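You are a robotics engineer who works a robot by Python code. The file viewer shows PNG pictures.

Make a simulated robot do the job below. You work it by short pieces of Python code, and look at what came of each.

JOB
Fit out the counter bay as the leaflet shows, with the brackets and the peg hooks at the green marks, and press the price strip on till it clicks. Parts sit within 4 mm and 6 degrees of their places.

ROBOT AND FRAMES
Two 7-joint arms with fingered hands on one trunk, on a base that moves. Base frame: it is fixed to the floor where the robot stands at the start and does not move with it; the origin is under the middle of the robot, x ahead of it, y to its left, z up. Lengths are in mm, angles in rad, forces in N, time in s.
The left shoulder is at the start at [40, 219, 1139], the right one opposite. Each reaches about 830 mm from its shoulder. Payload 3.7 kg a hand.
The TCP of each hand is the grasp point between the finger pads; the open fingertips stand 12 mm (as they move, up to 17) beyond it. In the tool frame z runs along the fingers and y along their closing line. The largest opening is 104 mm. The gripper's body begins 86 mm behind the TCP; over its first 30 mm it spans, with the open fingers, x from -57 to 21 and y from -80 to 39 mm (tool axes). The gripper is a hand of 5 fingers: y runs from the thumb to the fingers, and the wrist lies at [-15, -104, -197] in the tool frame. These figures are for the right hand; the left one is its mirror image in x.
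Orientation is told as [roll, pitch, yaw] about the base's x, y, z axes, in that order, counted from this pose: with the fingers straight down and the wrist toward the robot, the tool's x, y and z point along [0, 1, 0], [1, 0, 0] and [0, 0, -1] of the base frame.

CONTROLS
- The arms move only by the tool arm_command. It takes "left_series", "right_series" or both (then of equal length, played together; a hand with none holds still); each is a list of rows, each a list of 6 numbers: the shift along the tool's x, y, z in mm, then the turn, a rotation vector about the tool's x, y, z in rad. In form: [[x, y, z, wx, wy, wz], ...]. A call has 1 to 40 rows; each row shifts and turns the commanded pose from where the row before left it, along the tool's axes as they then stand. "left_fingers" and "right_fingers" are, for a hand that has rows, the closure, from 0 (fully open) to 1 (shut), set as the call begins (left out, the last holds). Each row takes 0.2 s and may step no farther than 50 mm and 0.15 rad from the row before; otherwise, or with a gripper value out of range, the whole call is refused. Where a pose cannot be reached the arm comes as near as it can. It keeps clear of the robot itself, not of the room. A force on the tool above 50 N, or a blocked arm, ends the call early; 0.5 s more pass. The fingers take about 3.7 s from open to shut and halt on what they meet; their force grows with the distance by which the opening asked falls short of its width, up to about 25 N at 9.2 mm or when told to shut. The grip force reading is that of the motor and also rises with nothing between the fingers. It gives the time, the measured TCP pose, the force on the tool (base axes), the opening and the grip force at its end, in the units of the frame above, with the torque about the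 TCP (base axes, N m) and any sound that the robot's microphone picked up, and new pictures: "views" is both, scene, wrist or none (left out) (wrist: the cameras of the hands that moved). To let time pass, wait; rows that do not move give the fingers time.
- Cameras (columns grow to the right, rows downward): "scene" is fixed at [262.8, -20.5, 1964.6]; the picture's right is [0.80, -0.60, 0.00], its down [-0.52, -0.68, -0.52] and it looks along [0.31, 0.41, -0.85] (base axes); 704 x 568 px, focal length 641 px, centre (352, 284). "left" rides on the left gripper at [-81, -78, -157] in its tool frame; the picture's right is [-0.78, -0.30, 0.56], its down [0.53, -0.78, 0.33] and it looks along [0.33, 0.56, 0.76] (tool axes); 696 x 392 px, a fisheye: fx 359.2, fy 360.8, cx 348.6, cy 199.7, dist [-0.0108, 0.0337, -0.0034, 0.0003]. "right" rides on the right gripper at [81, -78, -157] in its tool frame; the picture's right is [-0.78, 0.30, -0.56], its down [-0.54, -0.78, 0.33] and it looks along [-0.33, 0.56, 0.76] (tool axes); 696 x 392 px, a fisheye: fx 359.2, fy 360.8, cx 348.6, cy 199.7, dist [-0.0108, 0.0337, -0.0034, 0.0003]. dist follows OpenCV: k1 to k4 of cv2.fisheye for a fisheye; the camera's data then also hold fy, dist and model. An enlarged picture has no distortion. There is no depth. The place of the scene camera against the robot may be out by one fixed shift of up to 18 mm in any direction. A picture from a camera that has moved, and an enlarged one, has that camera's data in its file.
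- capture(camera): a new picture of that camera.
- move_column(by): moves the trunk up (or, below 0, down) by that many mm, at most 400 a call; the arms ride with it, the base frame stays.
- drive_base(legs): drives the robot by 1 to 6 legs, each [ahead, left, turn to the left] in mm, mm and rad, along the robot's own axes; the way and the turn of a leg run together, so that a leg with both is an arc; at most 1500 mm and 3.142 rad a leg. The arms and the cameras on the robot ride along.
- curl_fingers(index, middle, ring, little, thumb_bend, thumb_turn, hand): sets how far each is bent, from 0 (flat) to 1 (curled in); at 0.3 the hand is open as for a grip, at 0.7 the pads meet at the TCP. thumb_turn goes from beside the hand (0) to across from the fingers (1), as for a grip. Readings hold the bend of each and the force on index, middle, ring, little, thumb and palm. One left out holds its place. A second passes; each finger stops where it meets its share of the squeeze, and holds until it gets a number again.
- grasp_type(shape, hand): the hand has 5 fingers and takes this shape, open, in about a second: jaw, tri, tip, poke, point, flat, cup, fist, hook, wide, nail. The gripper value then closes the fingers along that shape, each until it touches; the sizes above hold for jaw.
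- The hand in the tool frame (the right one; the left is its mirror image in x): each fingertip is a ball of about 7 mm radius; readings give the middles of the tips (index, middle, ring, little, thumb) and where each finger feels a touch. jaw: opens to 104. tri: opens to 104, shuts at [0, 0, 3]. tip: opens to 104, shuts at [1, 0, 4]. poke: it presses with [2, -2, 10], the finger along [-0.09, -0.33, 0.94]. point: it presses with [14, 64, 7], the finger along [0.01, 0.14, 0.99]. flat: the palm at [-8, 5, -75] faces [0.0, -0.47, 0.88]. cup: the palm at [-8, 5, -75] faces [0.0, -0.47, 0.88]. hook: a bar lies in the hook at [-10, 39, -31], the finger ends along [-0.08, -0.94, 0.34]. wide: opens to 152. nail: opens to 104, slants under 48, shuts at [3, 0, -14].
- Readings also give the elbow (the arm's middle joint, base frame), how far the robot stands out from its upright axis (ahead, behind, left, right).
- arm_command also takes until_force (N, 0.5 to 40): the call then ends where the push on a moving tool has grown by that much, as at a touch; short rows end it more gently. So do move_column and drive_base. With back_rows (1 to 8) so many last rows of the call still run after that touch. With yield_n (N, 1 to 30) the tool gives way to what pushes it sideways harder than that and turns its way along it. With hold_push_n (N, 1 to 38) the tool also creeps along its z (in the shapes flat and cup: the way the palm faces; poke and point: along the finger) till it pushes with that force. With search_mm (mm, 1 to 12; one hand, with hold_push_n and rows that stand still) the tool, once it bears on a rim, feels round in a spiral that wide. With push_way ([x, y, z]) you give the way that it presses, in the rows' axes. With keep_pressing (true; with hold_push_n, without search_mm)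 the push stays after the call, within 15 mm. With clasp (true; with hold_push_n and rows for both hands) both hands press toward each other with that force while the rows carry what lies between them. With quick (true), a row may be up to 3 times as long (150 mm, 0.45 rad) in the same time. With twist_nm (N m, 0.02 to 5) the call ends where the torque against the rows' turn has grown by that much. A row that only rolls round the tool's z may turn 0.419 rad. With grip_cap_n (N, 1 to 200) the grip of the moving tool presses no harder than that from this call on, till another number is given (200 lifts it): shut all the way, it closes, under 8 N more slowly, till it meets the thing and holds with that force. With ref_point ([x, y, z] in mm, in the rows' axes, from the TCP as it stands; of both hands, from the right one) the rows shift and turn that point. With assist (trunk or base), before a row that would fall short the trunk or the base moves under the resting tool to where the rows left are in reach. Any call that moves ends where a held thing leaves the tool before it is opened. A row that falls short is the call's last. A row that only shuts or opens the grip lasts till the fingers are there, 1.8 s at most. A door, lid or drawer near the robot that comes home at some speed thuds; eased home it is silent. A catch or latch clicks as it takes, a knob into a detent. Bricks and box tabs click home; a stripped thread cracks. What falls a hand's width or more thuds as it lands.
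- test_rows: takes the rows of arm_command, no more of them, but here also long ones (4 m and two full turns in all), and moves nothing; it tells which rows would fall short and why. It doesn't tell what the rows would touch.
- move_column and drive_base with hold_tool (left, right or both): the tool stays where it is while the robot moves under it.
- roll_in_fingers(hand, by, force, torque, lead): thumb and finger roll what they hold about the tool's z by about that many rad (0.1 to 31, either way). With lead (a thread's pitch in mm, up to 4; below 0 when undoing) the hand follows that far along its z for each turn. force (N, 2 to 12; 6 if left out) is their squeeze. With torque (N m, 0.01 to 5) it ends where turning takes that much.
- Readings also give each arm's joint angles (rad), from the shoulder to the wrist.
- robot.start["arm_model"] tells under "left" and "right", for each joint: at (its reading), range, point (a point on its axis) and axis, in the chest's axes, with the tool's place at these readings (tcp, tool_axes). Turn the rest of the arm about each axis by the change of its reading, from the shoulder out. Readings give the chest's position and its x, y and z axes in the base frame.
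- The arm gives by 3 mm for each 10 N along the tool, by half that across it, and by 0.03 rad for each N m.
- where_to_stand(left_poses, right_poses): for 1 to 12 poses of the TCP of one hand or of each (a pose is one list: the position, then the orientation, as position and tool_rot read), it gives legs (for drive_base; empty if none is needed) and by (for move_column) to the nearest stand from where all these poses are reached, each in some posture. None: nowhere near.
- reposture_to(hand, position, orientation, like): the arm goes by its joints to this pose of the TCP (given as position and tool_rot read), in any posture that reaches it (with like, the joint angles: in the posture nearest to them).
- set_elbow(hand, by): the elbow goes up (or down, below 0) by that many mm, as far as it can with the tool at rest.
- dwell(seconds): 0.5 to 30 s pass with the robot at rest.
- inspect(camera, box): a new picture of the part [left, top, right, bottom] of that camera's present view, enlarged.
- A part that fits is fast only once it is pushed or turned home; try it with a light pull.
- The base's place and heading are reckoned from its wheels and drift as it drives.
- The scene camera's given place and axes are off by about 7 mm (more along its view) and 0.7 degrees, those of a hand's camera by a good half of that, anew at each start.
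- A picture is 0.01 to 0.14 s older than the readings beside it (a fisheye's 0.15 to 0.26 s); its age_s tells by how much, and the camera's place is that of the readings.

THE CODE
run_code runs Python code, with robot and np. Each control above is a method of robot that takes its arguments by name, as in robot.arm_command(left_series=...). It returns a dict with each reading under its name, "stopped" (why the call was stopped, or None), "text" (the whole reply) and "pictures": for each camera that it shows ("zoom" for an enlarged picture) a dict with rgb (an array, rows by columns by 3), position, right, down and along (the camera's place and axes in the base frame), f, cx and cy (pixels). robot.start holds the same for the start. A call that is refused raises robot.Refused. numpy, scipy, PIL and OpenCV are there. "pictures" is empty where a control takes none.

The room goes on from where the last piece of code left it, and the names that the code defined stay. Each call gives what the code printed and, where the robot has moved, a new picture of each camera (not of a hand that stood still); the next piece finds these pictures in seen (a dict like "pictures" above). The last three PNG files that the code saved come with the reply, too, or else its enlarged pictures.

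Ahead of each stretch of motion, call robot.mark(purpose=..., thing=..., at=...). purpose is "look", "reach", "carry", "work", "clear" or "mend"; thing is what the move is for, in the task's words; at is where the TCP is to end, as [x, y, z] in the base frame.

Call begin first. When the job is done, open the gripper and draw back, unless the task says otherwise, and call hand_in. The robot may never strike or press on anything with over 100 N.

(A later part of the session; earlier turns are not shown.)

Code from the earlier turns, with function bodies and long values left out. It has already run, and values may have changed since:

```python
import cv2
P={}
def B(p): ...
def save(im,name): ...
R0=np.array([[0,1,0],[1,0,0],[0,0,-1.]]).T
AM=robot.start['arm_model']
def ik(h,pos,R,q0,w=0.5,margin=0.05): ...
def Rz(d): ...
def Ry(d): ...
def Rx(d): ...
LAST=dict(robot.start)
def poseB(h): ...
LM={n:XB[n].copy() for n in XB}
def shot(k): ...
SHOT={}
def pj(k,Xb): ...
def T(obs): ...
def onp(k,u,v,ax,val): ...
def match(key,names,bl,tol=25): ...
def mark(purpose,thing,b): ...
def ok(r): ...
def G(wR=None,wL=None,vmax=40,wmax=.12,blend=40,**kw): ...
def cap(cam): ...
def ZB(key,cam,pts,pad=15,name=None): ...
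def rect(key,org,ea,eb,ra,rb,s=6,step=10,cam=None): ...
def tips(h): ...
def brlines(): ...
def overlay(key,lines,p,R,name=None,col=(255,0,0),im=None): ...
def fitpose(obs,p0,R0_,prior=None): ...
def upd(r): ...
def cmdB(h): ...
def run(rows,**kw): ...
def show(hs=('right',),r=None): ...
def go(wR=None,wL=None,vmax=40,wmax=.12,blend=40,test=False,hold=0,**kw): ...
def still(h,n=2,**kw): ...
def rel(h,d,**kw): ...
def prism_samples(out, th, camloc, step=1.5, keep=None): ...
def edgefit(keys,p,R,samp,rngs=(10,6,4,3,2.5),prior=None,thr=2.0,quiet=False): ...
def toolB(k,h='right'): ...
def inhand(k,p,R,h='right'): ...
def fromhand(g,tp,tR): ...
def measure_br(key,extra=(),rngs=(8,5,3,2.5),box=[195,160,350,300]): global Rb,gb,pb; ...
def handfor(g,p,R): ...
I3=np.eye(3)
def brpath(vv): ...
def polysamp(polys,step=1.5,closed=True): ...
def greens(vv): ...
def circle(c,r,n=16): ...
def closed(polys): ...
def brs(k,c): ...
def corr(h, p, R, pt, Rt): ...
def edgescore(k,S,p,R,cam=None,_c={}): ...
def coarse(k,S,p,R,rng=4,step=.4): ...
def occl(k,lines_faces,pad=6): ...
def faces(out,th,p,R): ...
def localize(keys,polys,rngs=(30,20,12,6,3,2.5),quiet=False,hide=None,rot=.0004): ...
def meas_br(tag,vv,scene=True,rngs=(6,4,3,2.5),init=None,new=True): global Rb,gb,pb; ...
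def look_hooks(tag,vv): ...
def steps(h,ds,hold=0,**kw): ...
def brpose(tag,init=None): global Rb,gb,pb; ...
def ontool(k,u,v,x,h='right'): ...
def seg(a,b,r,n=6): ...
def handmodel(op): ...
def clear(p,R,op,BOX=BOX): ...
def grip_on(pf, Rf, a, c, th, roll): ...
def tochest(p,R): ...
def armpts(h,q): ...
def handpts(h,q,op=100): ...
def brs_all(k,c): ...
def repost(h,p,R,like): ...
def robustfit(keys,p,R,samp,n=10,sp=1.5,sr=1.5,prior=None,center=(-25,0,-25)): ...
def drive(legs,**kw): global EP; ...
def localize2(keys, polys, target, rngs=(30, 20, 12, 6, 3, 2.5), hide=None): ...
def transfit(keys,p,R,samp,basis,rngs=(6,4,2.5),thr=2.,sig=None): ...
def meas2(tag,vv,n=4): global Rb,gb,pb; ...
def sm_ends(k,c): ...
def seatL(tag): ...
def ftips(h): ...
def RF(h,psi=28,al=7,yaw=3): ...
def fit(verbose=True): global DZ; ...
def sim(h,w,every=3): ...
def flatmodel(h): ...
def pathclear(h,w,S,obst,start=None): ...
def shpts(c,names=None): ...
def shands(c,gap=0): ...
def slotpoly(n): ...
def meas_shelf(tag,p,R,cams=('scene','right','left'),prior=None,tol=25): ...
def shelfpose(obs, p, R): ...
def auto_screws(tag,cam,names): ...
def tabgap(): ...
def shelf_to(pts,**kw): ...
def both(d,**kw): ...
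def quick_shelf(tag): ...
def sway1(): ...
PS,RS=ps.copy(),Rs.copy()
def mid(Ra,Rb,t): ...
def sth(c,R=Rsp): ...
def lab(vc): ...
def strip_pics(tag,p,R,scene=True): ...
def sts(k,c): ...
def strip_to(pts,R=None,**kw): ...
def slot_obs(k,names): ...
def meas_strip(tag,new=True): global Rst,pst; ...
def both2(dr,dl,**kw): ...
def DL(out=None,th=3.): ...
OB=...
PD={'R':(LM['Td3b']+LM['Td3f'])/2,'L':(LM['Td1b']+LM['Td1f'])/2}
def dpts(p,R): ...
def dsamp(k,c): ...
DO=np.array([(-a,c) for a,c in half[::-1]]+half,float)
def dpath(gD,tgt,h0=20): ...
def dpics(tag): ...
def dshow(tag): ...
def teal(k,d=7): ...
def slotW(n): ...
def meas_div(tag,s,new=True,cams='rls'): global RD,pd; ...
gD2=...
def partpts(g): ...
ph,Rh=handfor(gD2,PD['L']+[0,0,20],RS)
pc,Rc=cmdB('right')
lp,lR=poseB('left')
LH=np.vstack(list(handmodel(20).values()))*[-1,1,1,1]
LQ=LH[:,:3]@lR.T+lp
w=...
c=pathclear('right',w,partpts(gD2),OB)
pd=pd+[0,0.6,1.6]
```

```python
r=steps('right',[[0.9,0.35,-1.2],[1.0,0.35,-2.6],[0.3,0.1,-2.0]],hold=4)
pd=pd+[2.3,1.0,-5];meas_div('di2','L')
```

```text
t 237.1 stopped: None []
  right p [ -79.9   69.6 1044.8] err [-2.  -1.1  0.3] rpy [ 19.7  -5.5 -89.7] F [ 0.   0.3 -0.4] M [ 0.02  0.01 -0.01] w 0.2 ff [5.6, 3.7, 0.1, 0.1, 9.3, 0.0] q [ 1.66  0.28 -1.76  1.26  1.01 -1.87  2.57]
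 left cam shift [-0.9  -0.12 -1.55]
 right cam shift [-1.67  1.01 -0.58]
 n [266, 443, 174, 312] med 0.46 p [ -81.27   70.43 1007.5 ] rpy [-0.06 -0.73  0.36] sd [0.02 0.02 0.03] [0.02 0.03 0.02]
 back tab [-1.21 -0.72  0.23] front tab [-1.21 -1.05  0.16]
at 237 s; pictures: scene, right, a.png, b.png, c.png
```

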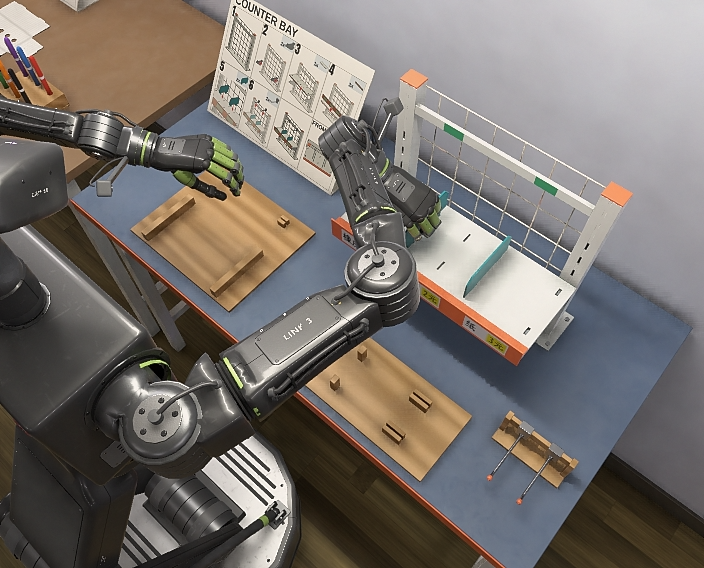

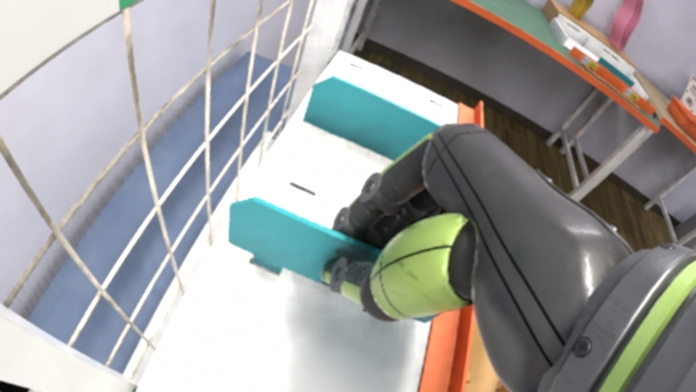

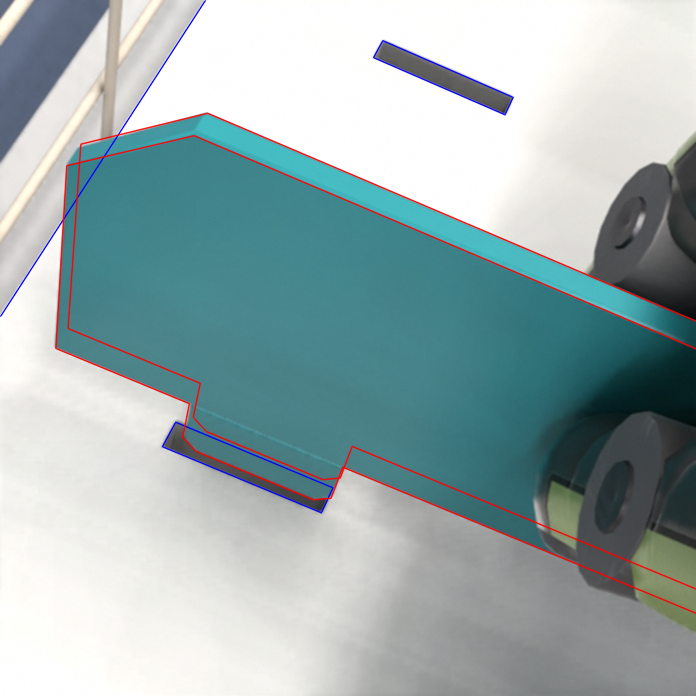

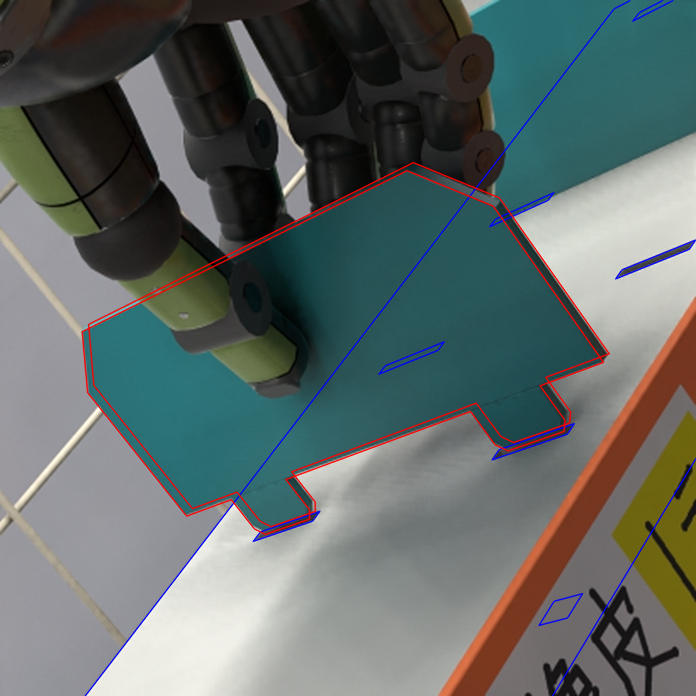

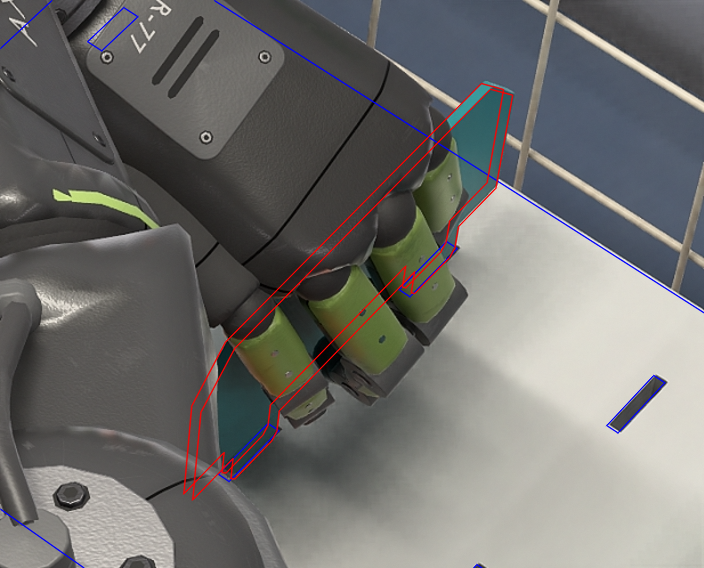

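```python
r=steps('right',[[0.6,0.6,-0.3],[0.3,0.25,-1.0],[0.1,0.05,-1.4]],hold=4)
pd=pd+[1,.8,-2.2];meas_div('di3','L')
```

```text
t 238.6 stopped: None []
  right p [ -78.    72.3 1041.3] err [-1.   0.7 -0.5] rpy [ 19.7  -5.5 -89.7] F [ 0.1  0.1 -0.1] M [0.01 0.02 0.  ] w 0.2 ff [5.7, 3.7, 0.0, 0.0, 9.2, 0.0] q [ 1.65  0.28 -1.76  1.25  1.   -1.87  2.57]
 left cam shift [-0.63  0.18 -1.53]
 right cam shift [-0.22 -0.17  0.08]
 n [261, 457, 185, 319] med 0.46 p [ -79.74   71.5  1005.22] rpy [-0.5  -0.97  0.24] sd [0.02 0.02 0.03] [0.02 0.03 0.02]
 back tab [ 0.34  0.18 -1.91] front tab [ 0.34  0.01 -2.3 ]
at 239 s; pictures: scene, a.png, b.png, c.png
```

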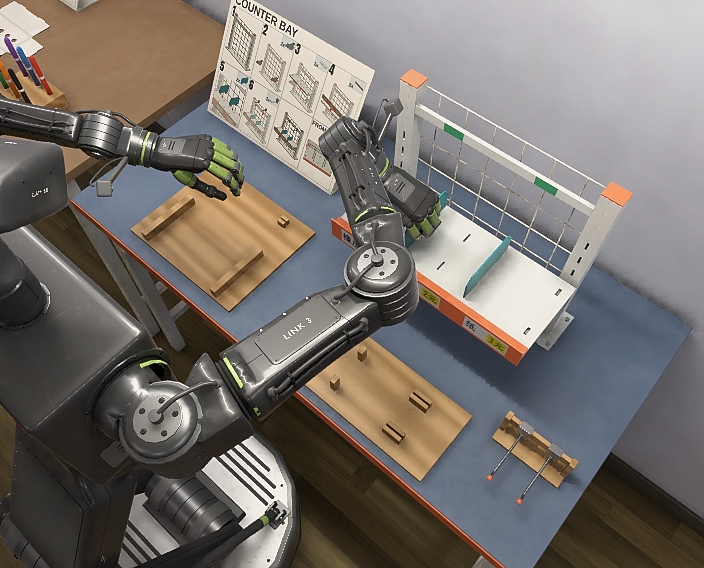

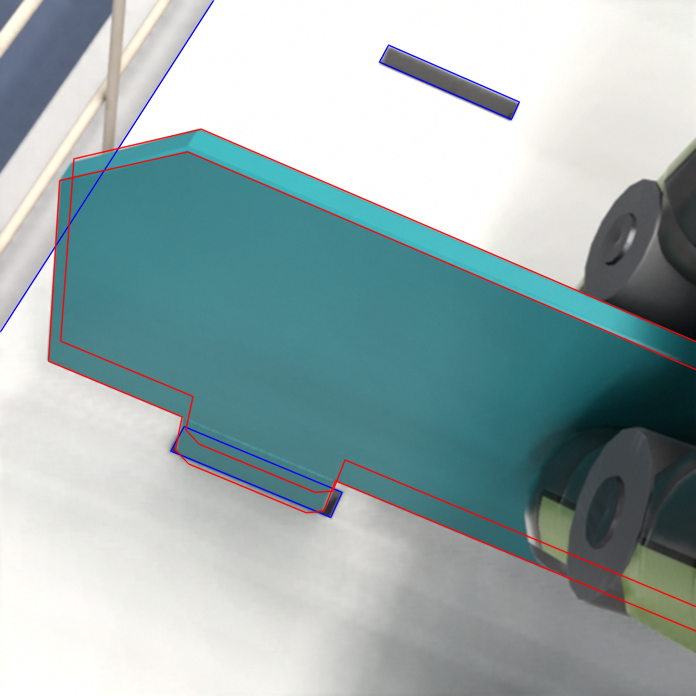

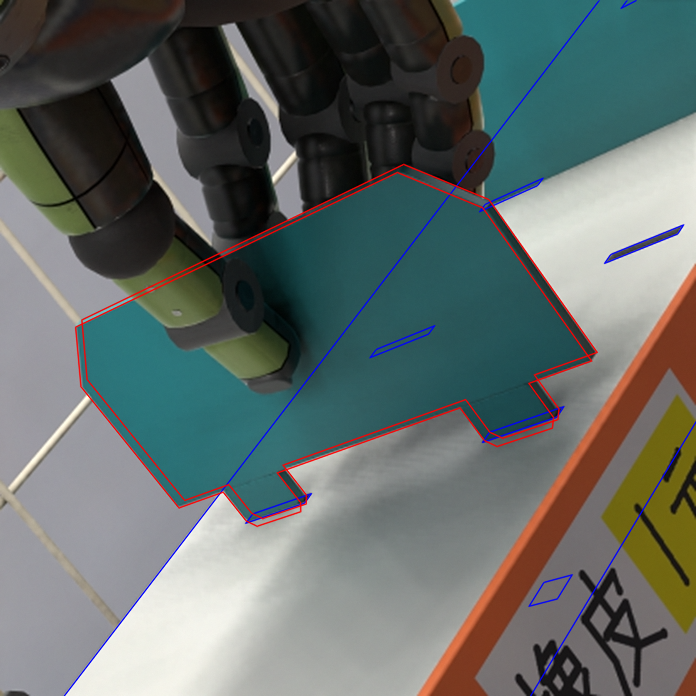

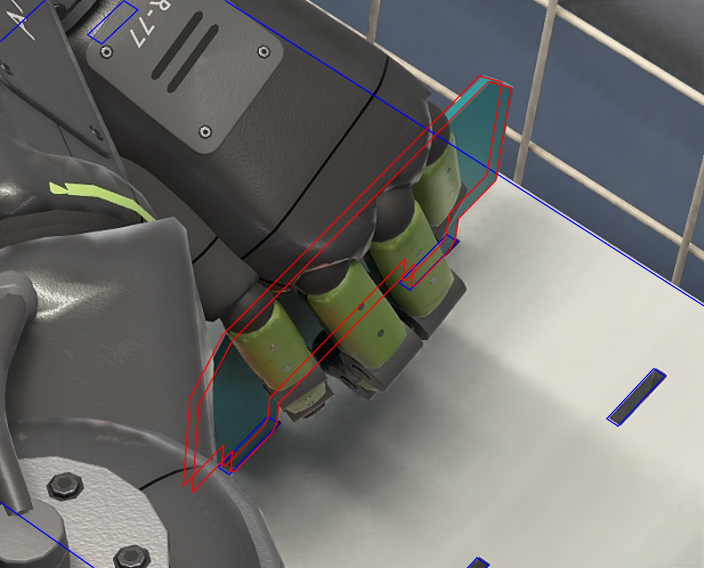

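```python
r=steps('right',[[-.2,-0.2,-1.5],[0,-0.1,-2.5],[0,0,-2.5],[0,0,-2.2],[0,0,-1.8],[0,0,-1.3],[0,0,-1.]],hold=3,until_force=4)
pd=PD['L']+[0,0,0.2];RD=RS.copy();dpics('di4');overlay('di4l',DL(),pd,RD,'a.png')
HP=[[-335,-270,865],[-335,-350,865],[-205,-262,880],[-205,-357,880],[-225,-262,830],[-225,-357,830]]
ZB('s_h','scene',HP,4,'b.png');ZB('l_h','left',HP,3,'c.png')
print({n:LM[n].round(1) for n in LM if n[:2] in('h1','h2','ti','gL','gR')})
```

```text
t 240.9 stopped: stopped in row 9 (right hand): the force on the tool changed by as much as was asked; the commanded pose now lies on the row's line, as far along as the tool got ["stopped in row 9 (right hand): the force on the tool changed by as much as was asked; the commanded pose now lies on the row's line, as far along as the tool got"]
  right p [ -77.4   70.7 1031.1] err [0. 0. 0.] rpy [ 19.7  -5.5 -89.7] F [-0.7  0.2  3.8] M [-0.   -0.01 -0.02] w 0.2 ff [5.8, 4.0, 0.0, 0.0, 9.7, 0.0] q [ 1.63  0.27 -1.76  1.25  0.99 -1.86  2.58]
{'gL_ul': array([  0. , 200.2, 983.5]), 'gL_ur': array([  0. , 179.8, 983.5]), 'gL_dl': array([  0. , 200.2, 943.5]), 'gL_dr': array([  0. , 179.8, 943.5]), 'gR_ul': array([   0. , -179.8,  983.5]), 'gR_ur': array([   0. , -200.2,  983.5]), 'gR_dl': array([   0. , -179.8,  943.5]), 'gR_dr': array([   0. , -200.2,  943.5]), 'tip1': array([-330.2, -279.7,  860.8]), 'tip2': array([-330.1, -339.6,  860.7]), 'h1_bl': array([-213.1, -268.4,  874.9]), 'h1_br': array([-213.5, -291.5,  875.8]), 'h1_fl': array([-227. , -268. ,  875.1]), 'h1_fr': array([-227.2, -291.2,  875.7]), 'h2_bl': array([-213.1, -328.3,  875.3]), 'h2_br': array([-213.8, -351.5,  876.1]), 'h2_fl': array([-226.9, -328. ,  875.1]), 'h2_fr': array([-227.4, -351.1,  875.9])}
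at 241 s; pictures: scene, right, a.png, b.png, c.png
```

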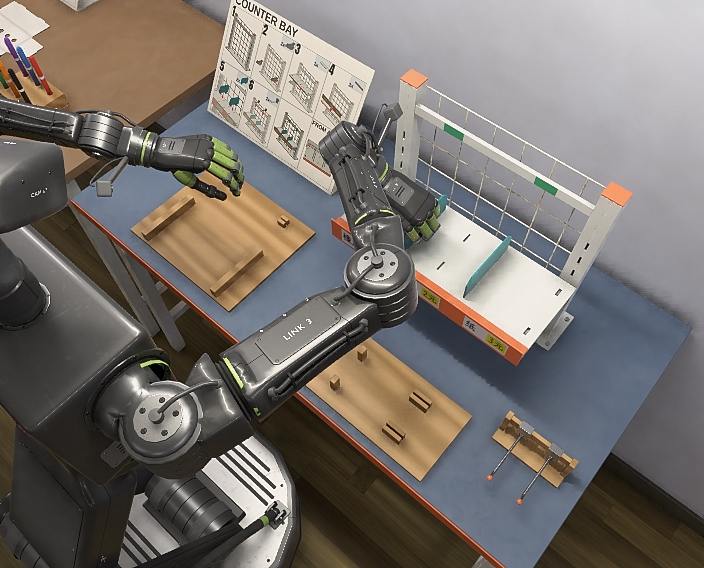

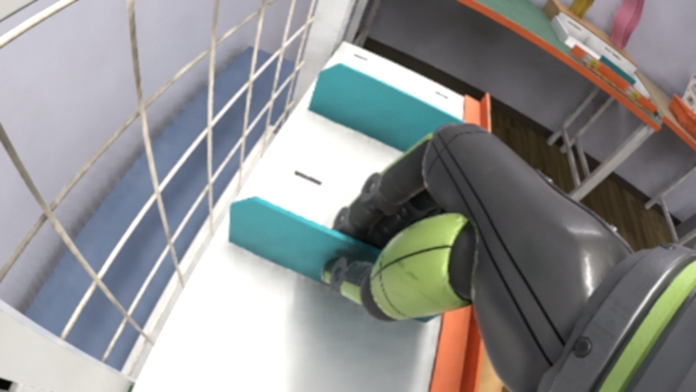

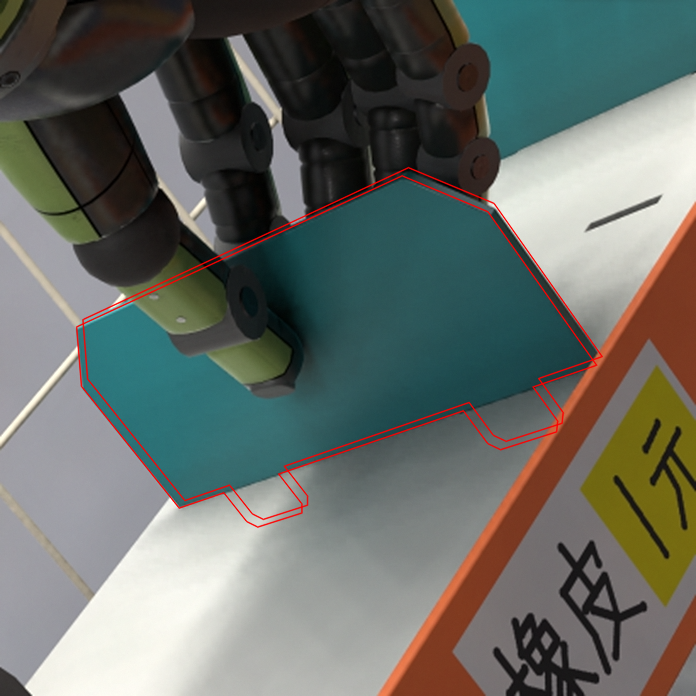

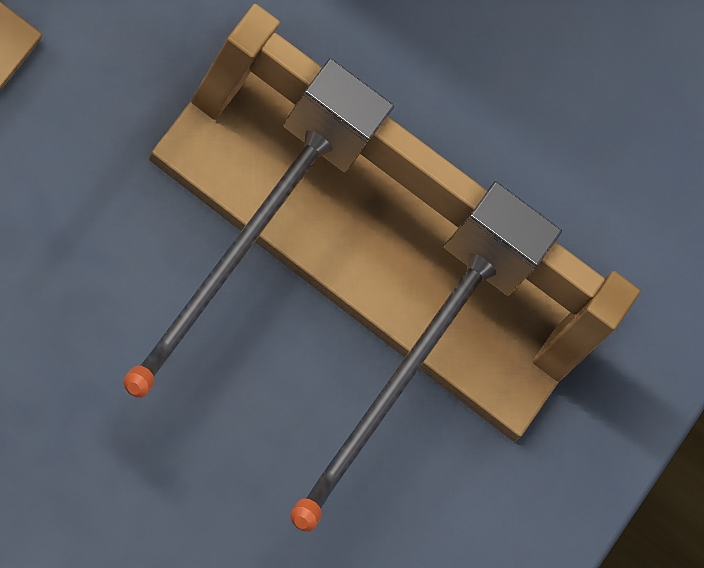

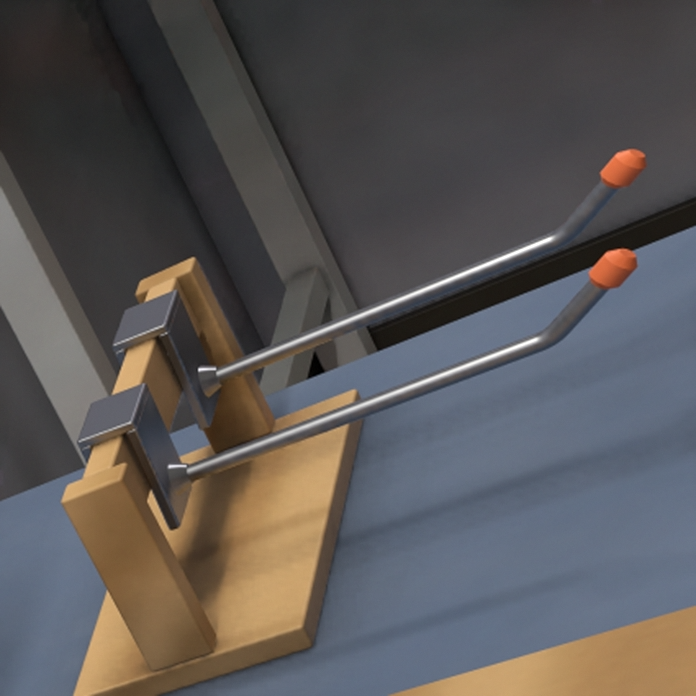

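```python
print(SHOT.get(shot('l_h')))
print(pj('l_h',[LM['tip1'],LM['tip2'],LM['h1_bl'],LM['h1_fl'],LM['h1_fr'],LM['h1_br']]).round(1))
print(pj('s_h',[LM['tip1'],LM['tip2'],LM['h1_bl'],LM['h1_fl'],LM['h1_fr'],LM['h1_br']]).round(1))
ZB('l_h2','left',[[-245,-268,835],[-205,-268,835],[-205,-292,882],[-245,-292,882]],4,'a.png')
ZB('s_h2','scene',[[-245,-262,835],[-205,-262,880],[-205,-298,882],[-245,-298,835]],6,'b.png')
save(np.vstack([rect('l_h',[0,-279.7,0],[1,0,0],[0,0,1],(-340,-200),(825,885),s=8,step=5),rect('l_h2',[0,-268,0],[1,0,0],[0,0,1],(-340,-200),(825,885),s=8,step=5)]),'c.png')
```

```text
[ 1.232  1.117 -0.134  0.     0.     0.   ]
[[610.7 266.2]
 [620.8 167.3]
 [ 78.  444.8]
 [129.9 423.7]
 [143.  383.1]
 [ 91.8 403.8]]
[[139.2 381.1]
 [306.4 514.5]
 [331.2  59.6]
 [305.8  90.9]
 [369.2 138.4]
 [394.  106.3]]
at 241 s; pictures: a.png, b.png, c.png
```

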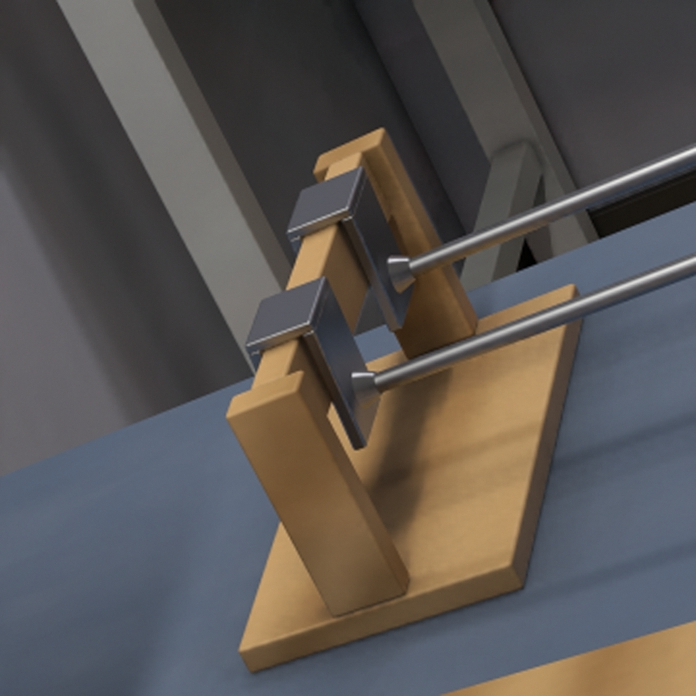

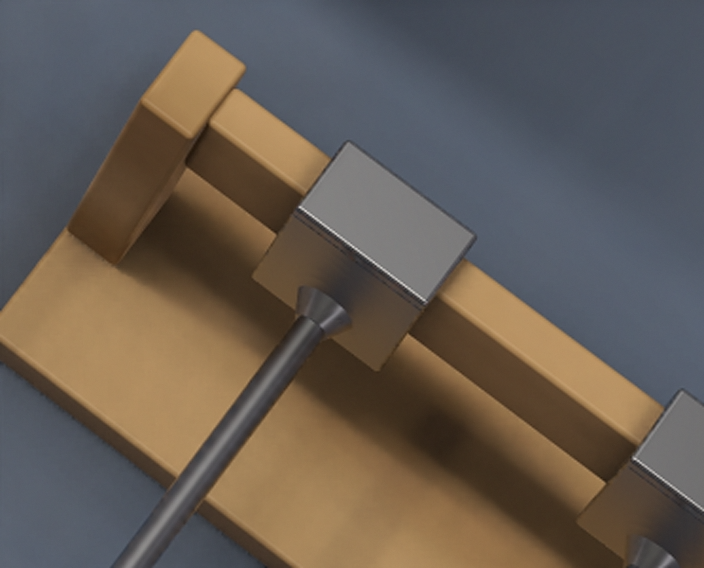

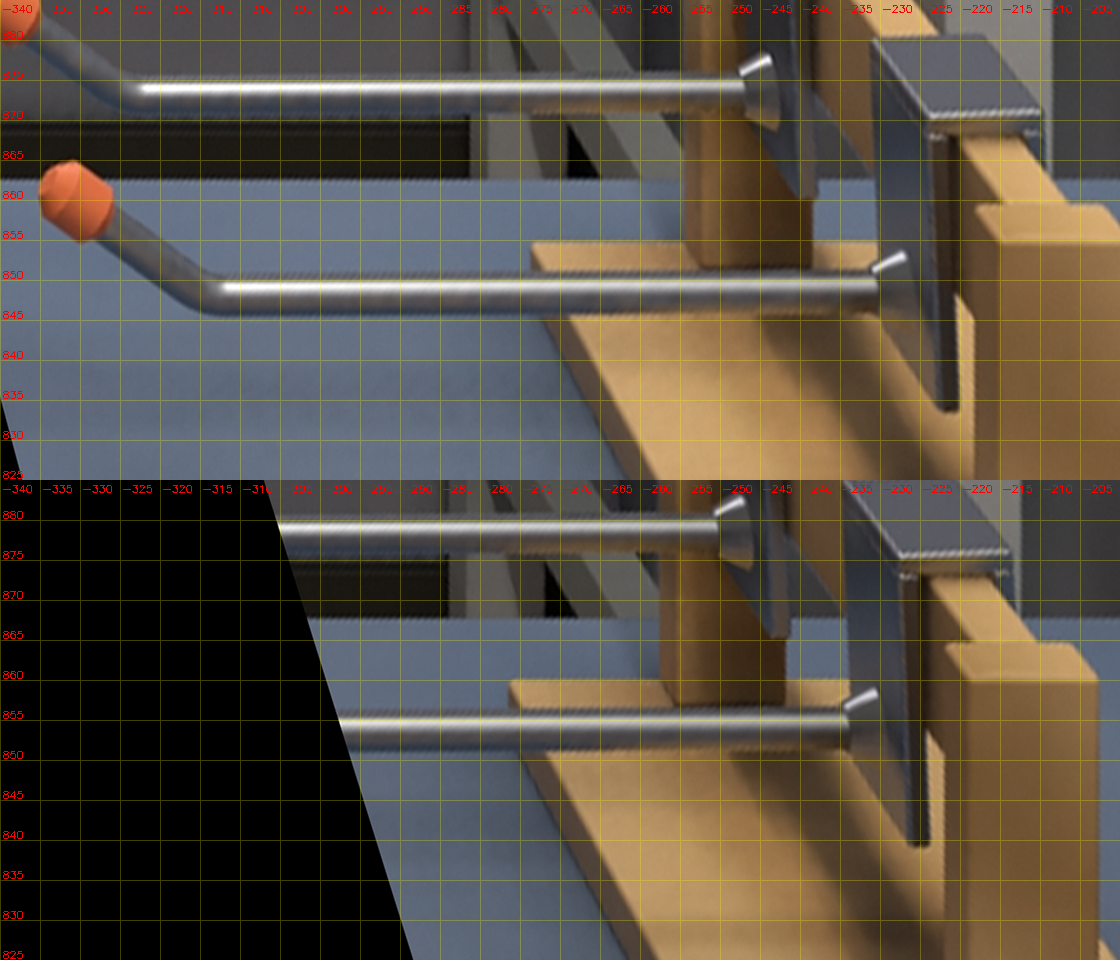

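```python
def Rhk(th,ph): return Rx(ph)@Rz(-90)@Rx(th)@R0
rg=np.array(AM['right']['range'])
def best(p,R,q0):
    out=[]
    pc_,Rc_=tochest(np.array(p,float),R)
    for d in (0,-.5,.5):
        q,e=ik('right',pc_,Rc_,q0+np.array([0,0,d,0,0,0,0]),margin=0.12);out.append((round(e,1),q))
    return min(out,key=lambda a:a[0])
q0=np.array([1.3,1.,-1.3,1.7,.6,-1.3,2.])
for th in (10,15,20,25):
    for ph in (0,20,35,50):
        R=Rhk(th,ph);s=''
        for p in [(-248,-340,852),(-248,-280,900),(-22,-90,1195),(-22,90,1195)]:
            e,q=best(p,R,q0);s+=' | e%.0f q4 %.2f q6 %.2f q7 %.2f'%(e,q[3],q[5],q[6])
        print(th,ph,s)
print(LAST['chest position'],B(LAST['chest position']),LAST.get('trunk travel left (down, up)'))
```

```text
10 0  | e0 q4 1.47 q6 -1.21 q7 2.12 | e0 q4 1.70 q6 -1.45 q7 2.19 | e0 q4 0.46 q6 -1.82 q7 1.65 | e11 q4 0.15 q6 -1.85 q7 1.79
10 20  | e0 q4 1.27 q6 -1.05 q7 1.75 | e0 q4 1.55 q6 -1.24 q7 1.93 | e4 q4 0.15 q6 -1.73 q7 1.51 | e4 q4 0.15 q6 -1.81 q7 1.79
10 35  | e0 q4 1.00 q6 -1.11 q7 1.39 | e0 q4 1.36 q6 -1.18 q7 1.66 | e12 q4 0.15 q6 -1.75 q7 1.50 | e0 q4 0.20 q6 -1.80 q7 1.81
10 50  | e0 q4 0.54 q6 -1.37 q7 1.02 | e0 q4 1.10 q6 -1.26 q7 1.38 | e21 q4 0.15 q6 -1.77 q7 1.50 | e0 q4 0.39 q6 -1.80 q7 1.89
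15 0  | e0 q4 1.52 q6 -1.14 q7 2.23 | e0 q4 1.76 q6 -1.38 q7 2.29 | e0 q4 0.71 q6 -1.85 q7 1.78 | e0 q4 0.33 q6 -1.87 q7 1.90
15 20  | e0 q4 1.33 q6 -0.95 q7 1.85 | e0 q4 1.61 q6 -1.14 q7 2.03 | e0 q4 0.54 q6 -1.79 q7 1.72 | e0 q4 0.52 q6 -1.88 q7 2.00
15 35  | e0 q4 1.09 q6 -0.99 q7 1.47 | e0 q4 1.43 q6 -1.07 q7 1.75 | e0 q4 0.29 q6 -1.74 q7 1.60 | e0 q4 0.61 q6 -1.84 q7 2.05
15 50  | e0 q4 0.70 q6 -1.26 q7 1.12 | e0 q4 1.18 q6 -1.13 q7 1.44 | e8 q4 0.15 q6 -1.73 q7 1.55 | e0 q4 0.67 q6 -1.79 q7 2.09
20 0  | e0 q4 1.56 q6 -1.07 q7 2.35 | e0 q4 1.80 q6 -1.32 q7 2.39 | e0 q4 0.88 q6 -1.85 q7 1.89 | e0 q4 0.64 q6 -1.89 q7 2.11
20 20  | e0 q4 1.39 q6 -0.85 q7 1.96 | e0 q4 1.67 q6 -1.06 q7 2.14 | e0 q4 0.76 q6 -1.79 q7 1.86 | e0 q4 0.74 q6 -1.89 q7 2.14
20 35  | e0 q4 1.16 q6 -0.87 q7 1.55 | e0 q4 1.49 q6 -0.96 q7 1.84 | e0 q4 0.63 q6 -1.76 q7 1.81 | e0 q4 0.80 q6 -1.83 q7 2.20
20 50  | e0 q4 0.82 q6 -1.11 q7 1.20 | e0 q4 1.26 q6 -1.00 q7 1.51 | e0 q4 0.45 q6 -1.74 q7 1.74 | e0 q4 0.85 q6 -1.75 q7 2.23
25 0  | e0 q4 1.60 q6 -1.01 q7 2.48 | e0 q4 1.84 q6 -1.26 q7 2.50 | e0 q4 1.02 q6 -1.83 q7 1.99 | e0 q4 0.82 q6 -1.89 q7 2.24
25 20  | e0 q4 1.44 q6 -0.76 q7 2.09 | e0 q4 1.71 q6 -0.97 q7 2.26 | e0 q4 0.92 q6 -1.77 q7 1.98 | e0 q4 0.90 q6 -1.88 q7 2.26
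25 35  | e0 q4 1.23 q6 -0.74 q7 1.63 | e0 q4 1.55 q6 -0.85 q7 1.94 | e0 q4 0.82 q6 -1.73 q7 1.96 | e0 q4 0.95 q6 -1.81 q7 2.32
25 50  | e0 q4 0.93 q6 -0.99 q7 1.27 | e0 q4 1.34 q6 -0.87 q7 1.57 | e0 q4 0.71 q6 -1.70 q7 1.92 | e0 q4 0.99 q6 -1.72 q7 2.36
[164.7, 507.0, 1225.1] [-692.745  251.006 1227.763] [-464.0, 8.0]
at 241 s; pictures: none, as the robot has not moved
```

```python
def RLs(v0,u0=1.,th=8.,z1=1186.,z0=1168.,L=45):
    return [[(u0,v0-L,z0),(u0,v0+L,z0)],[(u0,v0-L,z1),(u0,v0+L,z1)],[(u0+th,v0-L,z1),(u0+th,v0+L,z1)],[(u0,v0-20,z0),(u0,v0-20,z1)],[(u0,v0+20,z0),(u0,v0+20,z1)]]
ims=[]
for c in ['scene','left']:
    row=[]
    for s,v0 in [('L',90),('R',-90)]:
        k=c[0]+'_rl'+s;ZB(k,c,[[0,v0-40,1160],[0,v0+40,1160],[12,v0-40,1195],[12,v0+40,1195]],6,'-')
        row.append(overlay(k,RLs(v0),np.zeros(3),I3))
    save(np.hstack(row),c+'.png')
```

```text
at 241 s; pictures: scene.png, left.png
```

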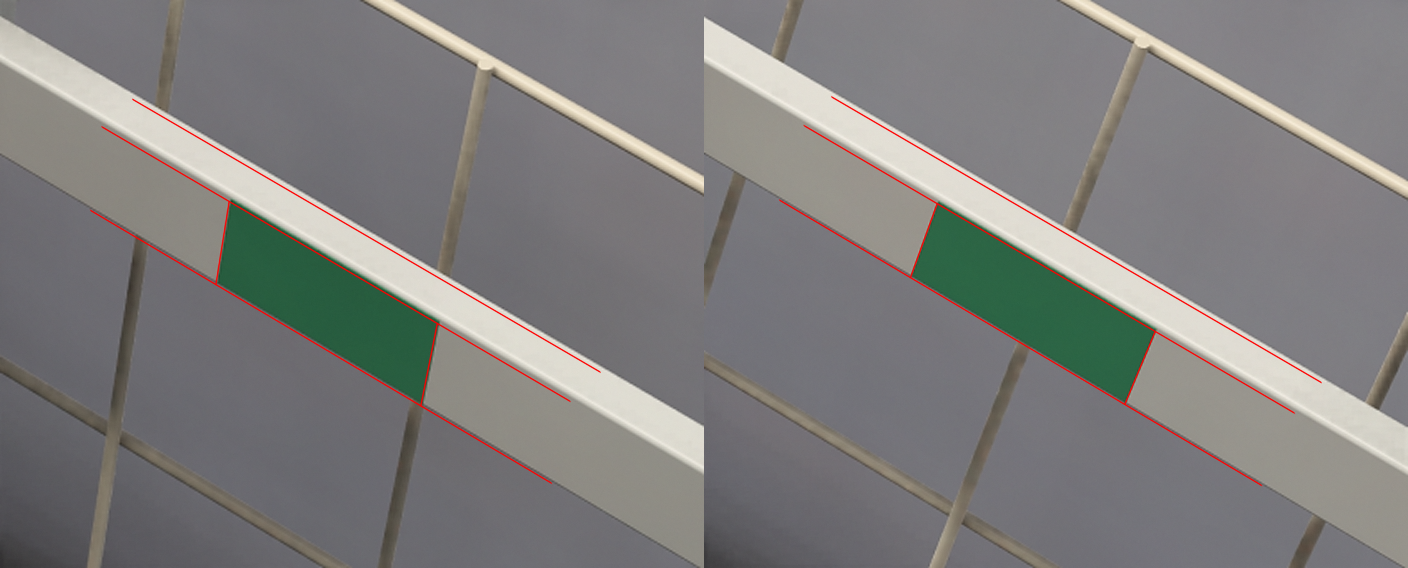

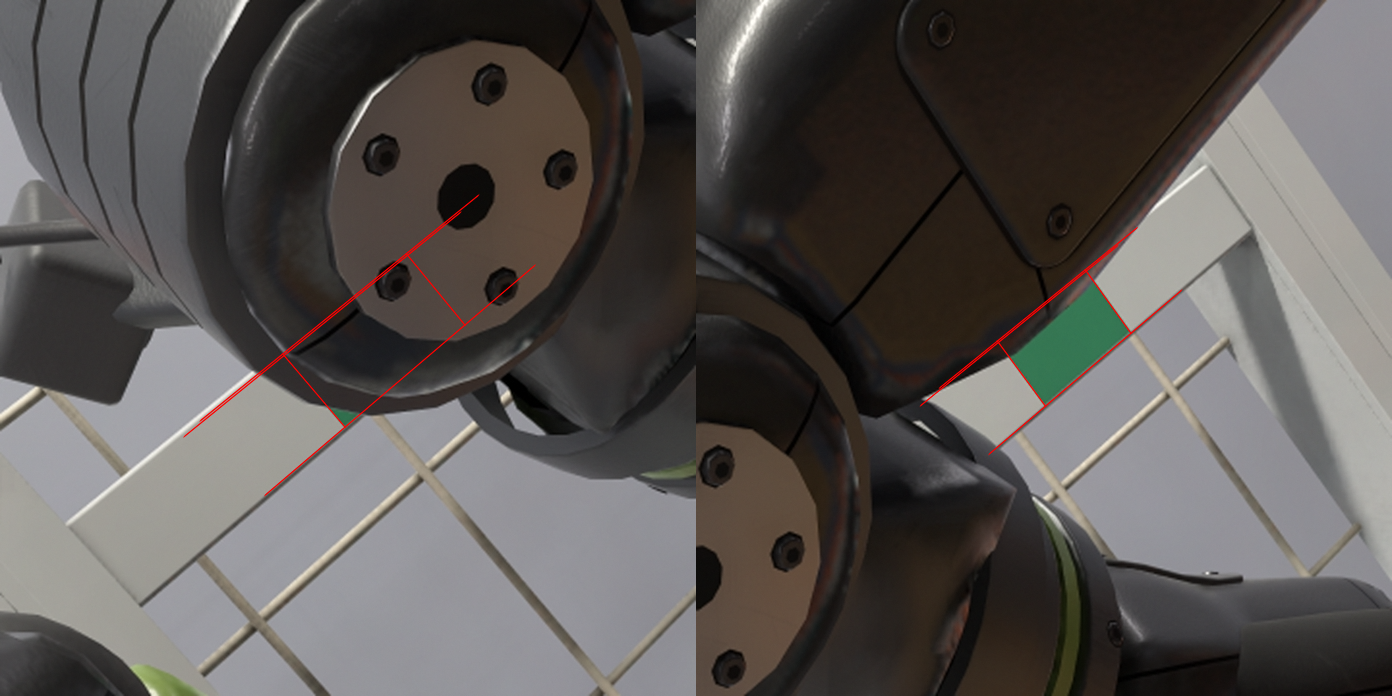

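```python
RH=Rhk(18,20)
def hookgrip(v): return np.array([-246,v,848.6])-RH@[0,0,4.1]
gh2=hookgrip(-339.6);gh1=hookgrip(-279.7)
pr,Rr=cmdB('right')
hv2=gh2+[-6,-8,42]
w=[(pr+[-14,0,50],Rr),([-190,10,1100],mid(Rr,Rz(25)@RH,.45)),([-262,-235,1050],mid(Rr,Rz(10)@RH,.9)),([-262,-335,960],RH),(hv2,RH)]
OB['dL']=(PD['L']+[-67,-1.5,0],PD['L']+[67,1.5,55])
OB['stand']=(np.array([-228,-380,802]),np.array([-212,-240,877]));OB['rod1']=(np.array([-335,-284,846]),np.array([-227,-275,865]));OB['table']=(np.array([-416,-700,700]),np.array([200,900,808]))
go(w,blend=35,test=2);sim('right',w);print(pathclear('right',w+[(gh2,RH)],np.vstack(list(handmodel(20).values())),OB))
```

```text
19 rows: ['every row is in reach']
right 0 [ -77.   71. 1031.] [ 1.63  0.27 -1.76  1.24  0.99 -1.86  2.57] 0.0 elbow [-342.  -34. 1242.]
right 3 [-103.   63. 1082.] [ 1.72  0.36 -1.71  1.41  1.06 -1.95  2.57] 0.0 elbow [-352.  -64. 1270.]
right 6 [-190.   -3. 1096.] [ 1.76  0.82 -1.6   1.93  1.17 -1.89  2.51] 0.0 elbow [-425. -188. 1271.]
right 9 [-225. -110. 1076.] [ 1.74  1.21 -1.6   2.03  1.15 -1.71  2.29] 0.0 elbow [-523. -260. 1249.]
right 12 [-256. -218. 1052.] [ 1.71  1.51 -1.62  1.93  1.18 -1.5   1.98] 0.0 elbow [-612. -285. 1232.]
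right 15 [-262. -308.  984.] [ 1.61  1.56 -1.72  1.68  1.2  -1.24  1.88] 0.0 elbow [-630. -287. 1226.]
right 18 [-254. -347.  903.] [ 1.46  1.47 -1.84  1.45  1.23 -0.96  1.87] 0.0 elbow [-602. -284. 1217.]
right 19 [-253. -349.  894.] [ 1.44  1.46 -1.85  1.42  1.24 -0.93  1.88] 0.0 elbow [-598. -283. 1215.]
{'strip': 48, 'shelf': 19, 'rail': 31, 'grid': 51, 'upL': 30, 'dR': 52, 'dL': 7, 'stand': 4, 'rod1': 31, 'table': 22}
at 241 s; pictures: scene
```

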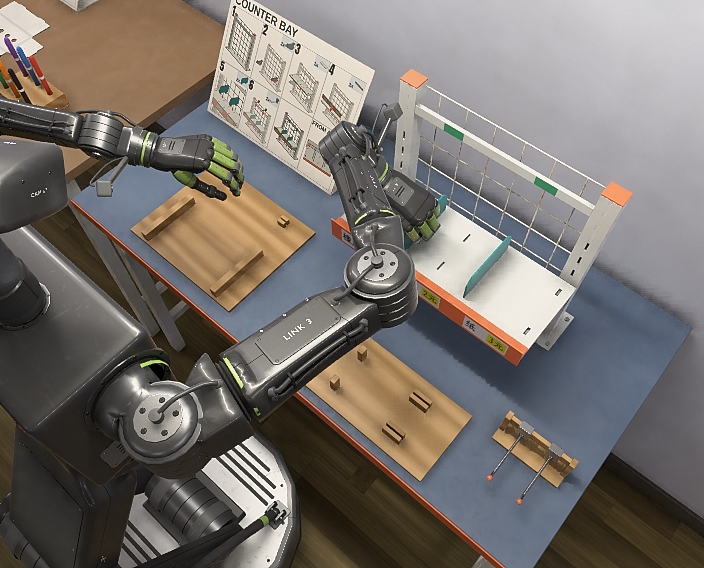

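```python
def hookgrip(v): return np.array([-248,v,848.6])-RH@[0,0,4.1]
gh2=hookgrip(-339.6);gh1=hookgrip(-279.7);hv2=gh2+[-6,-8,32]
w[-1]=(hv2,RH)
mark('clear','divider',w[0][0])
r=still('right',2,right_fingers=0.8)
mark('reach','peg hook',gh2)
r=G(w,blend=35,hold=3)
def hookpics(tag,p):
    pts=[p+np.array(d) for d in [(-108,0,-8),(-108,0,-32),(16,14,5),(16,-14,5),(16,14,-40),(0,-14,-40)]]
    for c in ['right','left','scene']: ZB(tag+c[0],c,pts,8,'-')
# hook frame: origin at the middle of the clip's top front edge
def HKL(bl=24):
    L=[]
    prof_=[(0,0),(14.3,0),(14.3,-bl),(11.8,-bl),(11.8,-3),(2.5,-3),(2.5,-37),(0,-37),(0,0)]
    for b in (-12,12): L.append([(a,b,c) for a,c in prof_])
    for a,c in [(0,0),(14.3,0),(0,-37)]: L.append([(a,-12,c),(a,12,c)])
    L.append([(0,0,-27.4),(-87,0,-24.7),(-103.3,0,-12.3)])
    return L
pk2=np.array([-227.5,-339.6,876.]);pk1=np.array([-227.5,-279.7,876.]);Rk0=Ry(-2)
hookpics('k2',pk2)
for c,n in zip('rls','abc'): overlay('k2'+c,HKL(),pk2,Rk0,n+'.png')
```

```text
t 242.2 stopped: None []
  right p [ -78.3   71.9 1030. ] err [-0.9  1.2 -1.1] rpy [ 19.7  -5.5 -89.7] F [-0.1 -0.1  0.6] M [-0.04  0.01  0.01] w 20.0 ff [0.1, 0.0, 0.0, 0.0, 0.0, 0.1] q [ 1.63  0.27 -1.76  1.25  0.99 -1.86  2.58]
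t 247.7 stopped: None []
  right p [-252.6 -348.   883.4] err [ 2.6  0.9 -0.9] rpy [ 18.3  20.2 -89.7] F [-0.2  0.  -0.2] M [ 0.01 -0.   -0.02] w 20.0 ff [0.1, 0.1, 0.1, 0.1, 0.0, 0.1] q [ 1.46  1.44 -1.9   1.41  1.24 -0.89  1.89]
at 248 s; pictures: scene, right, a.png, b.png, c.png
```

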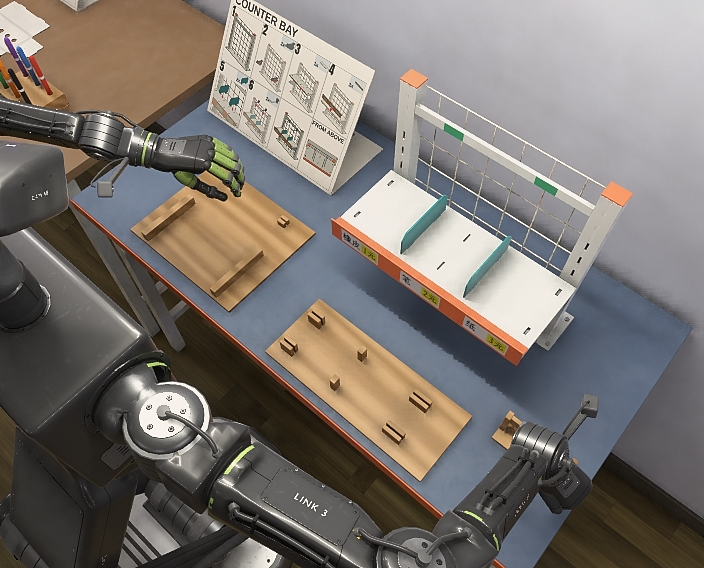

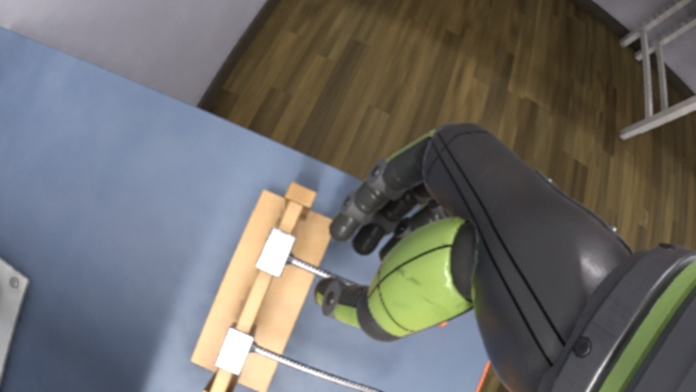

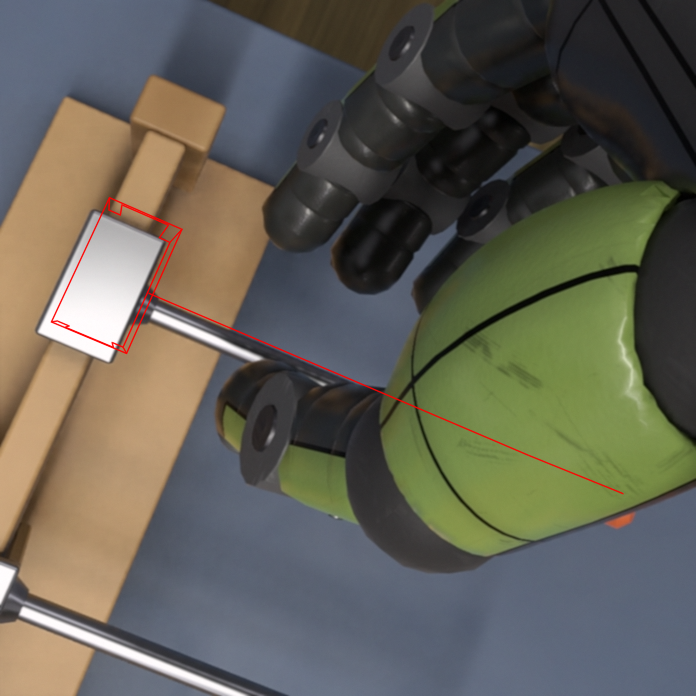

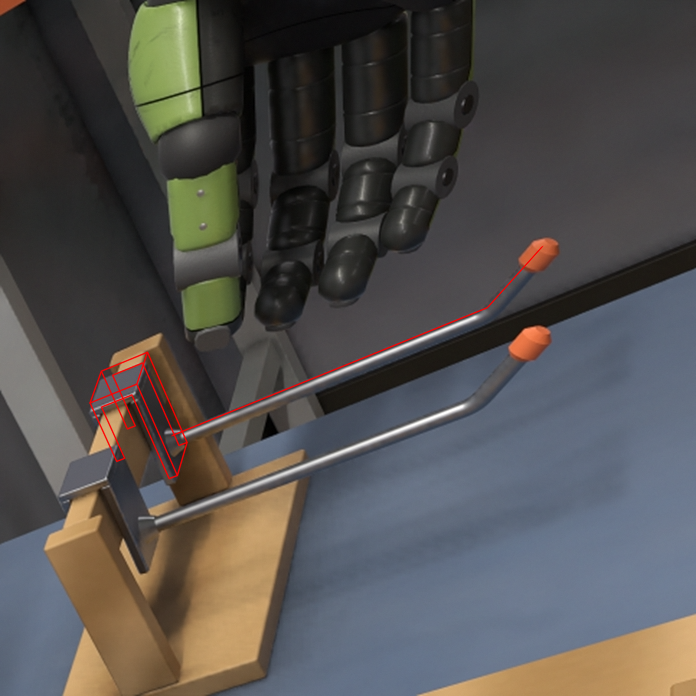

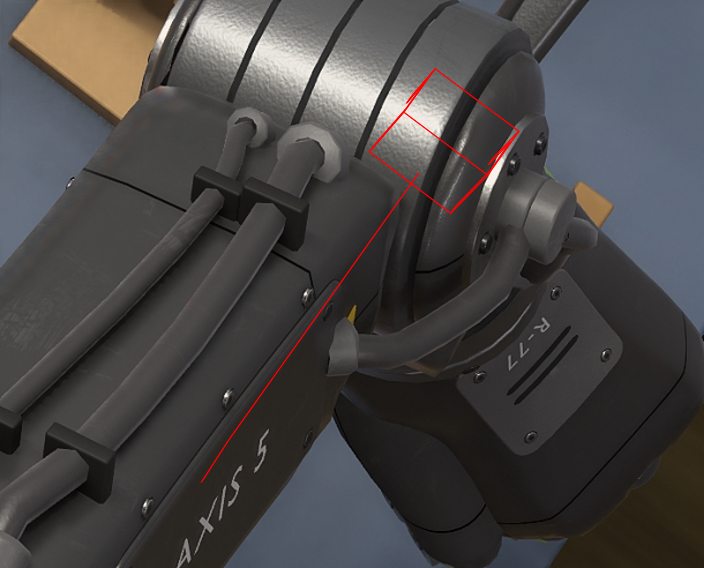

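```python
top=lambda p,R: np.array([(0,-12,0),(14.3,-12,0),(14.3,12,0),(0,12,0)])@R.T+p
S=polysamp([top(pk2,Rk0)],step=.7)
sh,d=localize2(['k2r'],S,pk2);print('right cam true-read',sh.round(2),'true hand - cmd',(poseB('right')[0]+sh-cmdB('right')[0]).round(2))
overlay('k2r',HKL(),pk2,Rk0,'a.png')
# left camera: align on the orange tips
def orange(k):
    im=P[k]['rgb'].astype('f4');m=((im[...,0]>im[...,1]*1.5+10)&(im[...,0]>im[...,2]*2)&(im[...,0]>90)).astype('u1')
    n,lb,st,ce=cv2.connectedComponentsWithStats(m);return [(ce[i]+.5,st[i,4]) for i in range(1,n) if st[i,4]>60]
print(orange('k2l'),pj('k2l',[LM['tip1'],LM['tip2']]));print(orange('l_h'),pj('l_h',[LM['tip1'],LM['tip2']]))
save(np.vstack([rect('k2l',[0,-339.6,0],[1,0,0],[0,0,1],(-340,-200),(835,905),s=7,step=5),rect('k2l',[0,-351+17.5*.94,0],[1,0,0],[0,0,1],(-340,-200),(865,905),s=7,step=5)]),'b.png')
pc,Rc=cmdB('right');print('thumb',pc+Rc@[0,-17.5,3],'middle',pc+Rc@[-11,17.5,4])
row=[]
for s,v0 in [('L',90),('R',-90)]:
    k='l_rl'+s;ZB(k,'left',[[0,v0-40,1160],[0,v0+40,1160],[12,v0-40,1195],[12,v0+40,1195]],6,'-');row.append(overlay(k,RLs(v0),np.zeros(3),I3))
save(np.hstack(row),'c.png')
```

```text
right cam true-read [-2.13 -3.16  0.04] true hand - cmd [ 0.49 -2.22 -0.86]
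[(array([8.713, 5.287]), np.int32(207)), (array([539.248, 255.197]), np.int32(914)), (array([529.945, 343.318]), np.int32(1032))] [[532.738 332.529]
 [541.097 245.02 ]]
[(array([623.478, 168.506]), np.int32(1180)), (array([613.049, 268.053]), np.int32(1310))] [[610.653 266.212]
 [620.83  167.332]]
thumb [-254.34  -331.513  887.568] middle [-264.493 -362.915  871.51 ]
at 248 s; pictures: a.png, b.png, c.png
```

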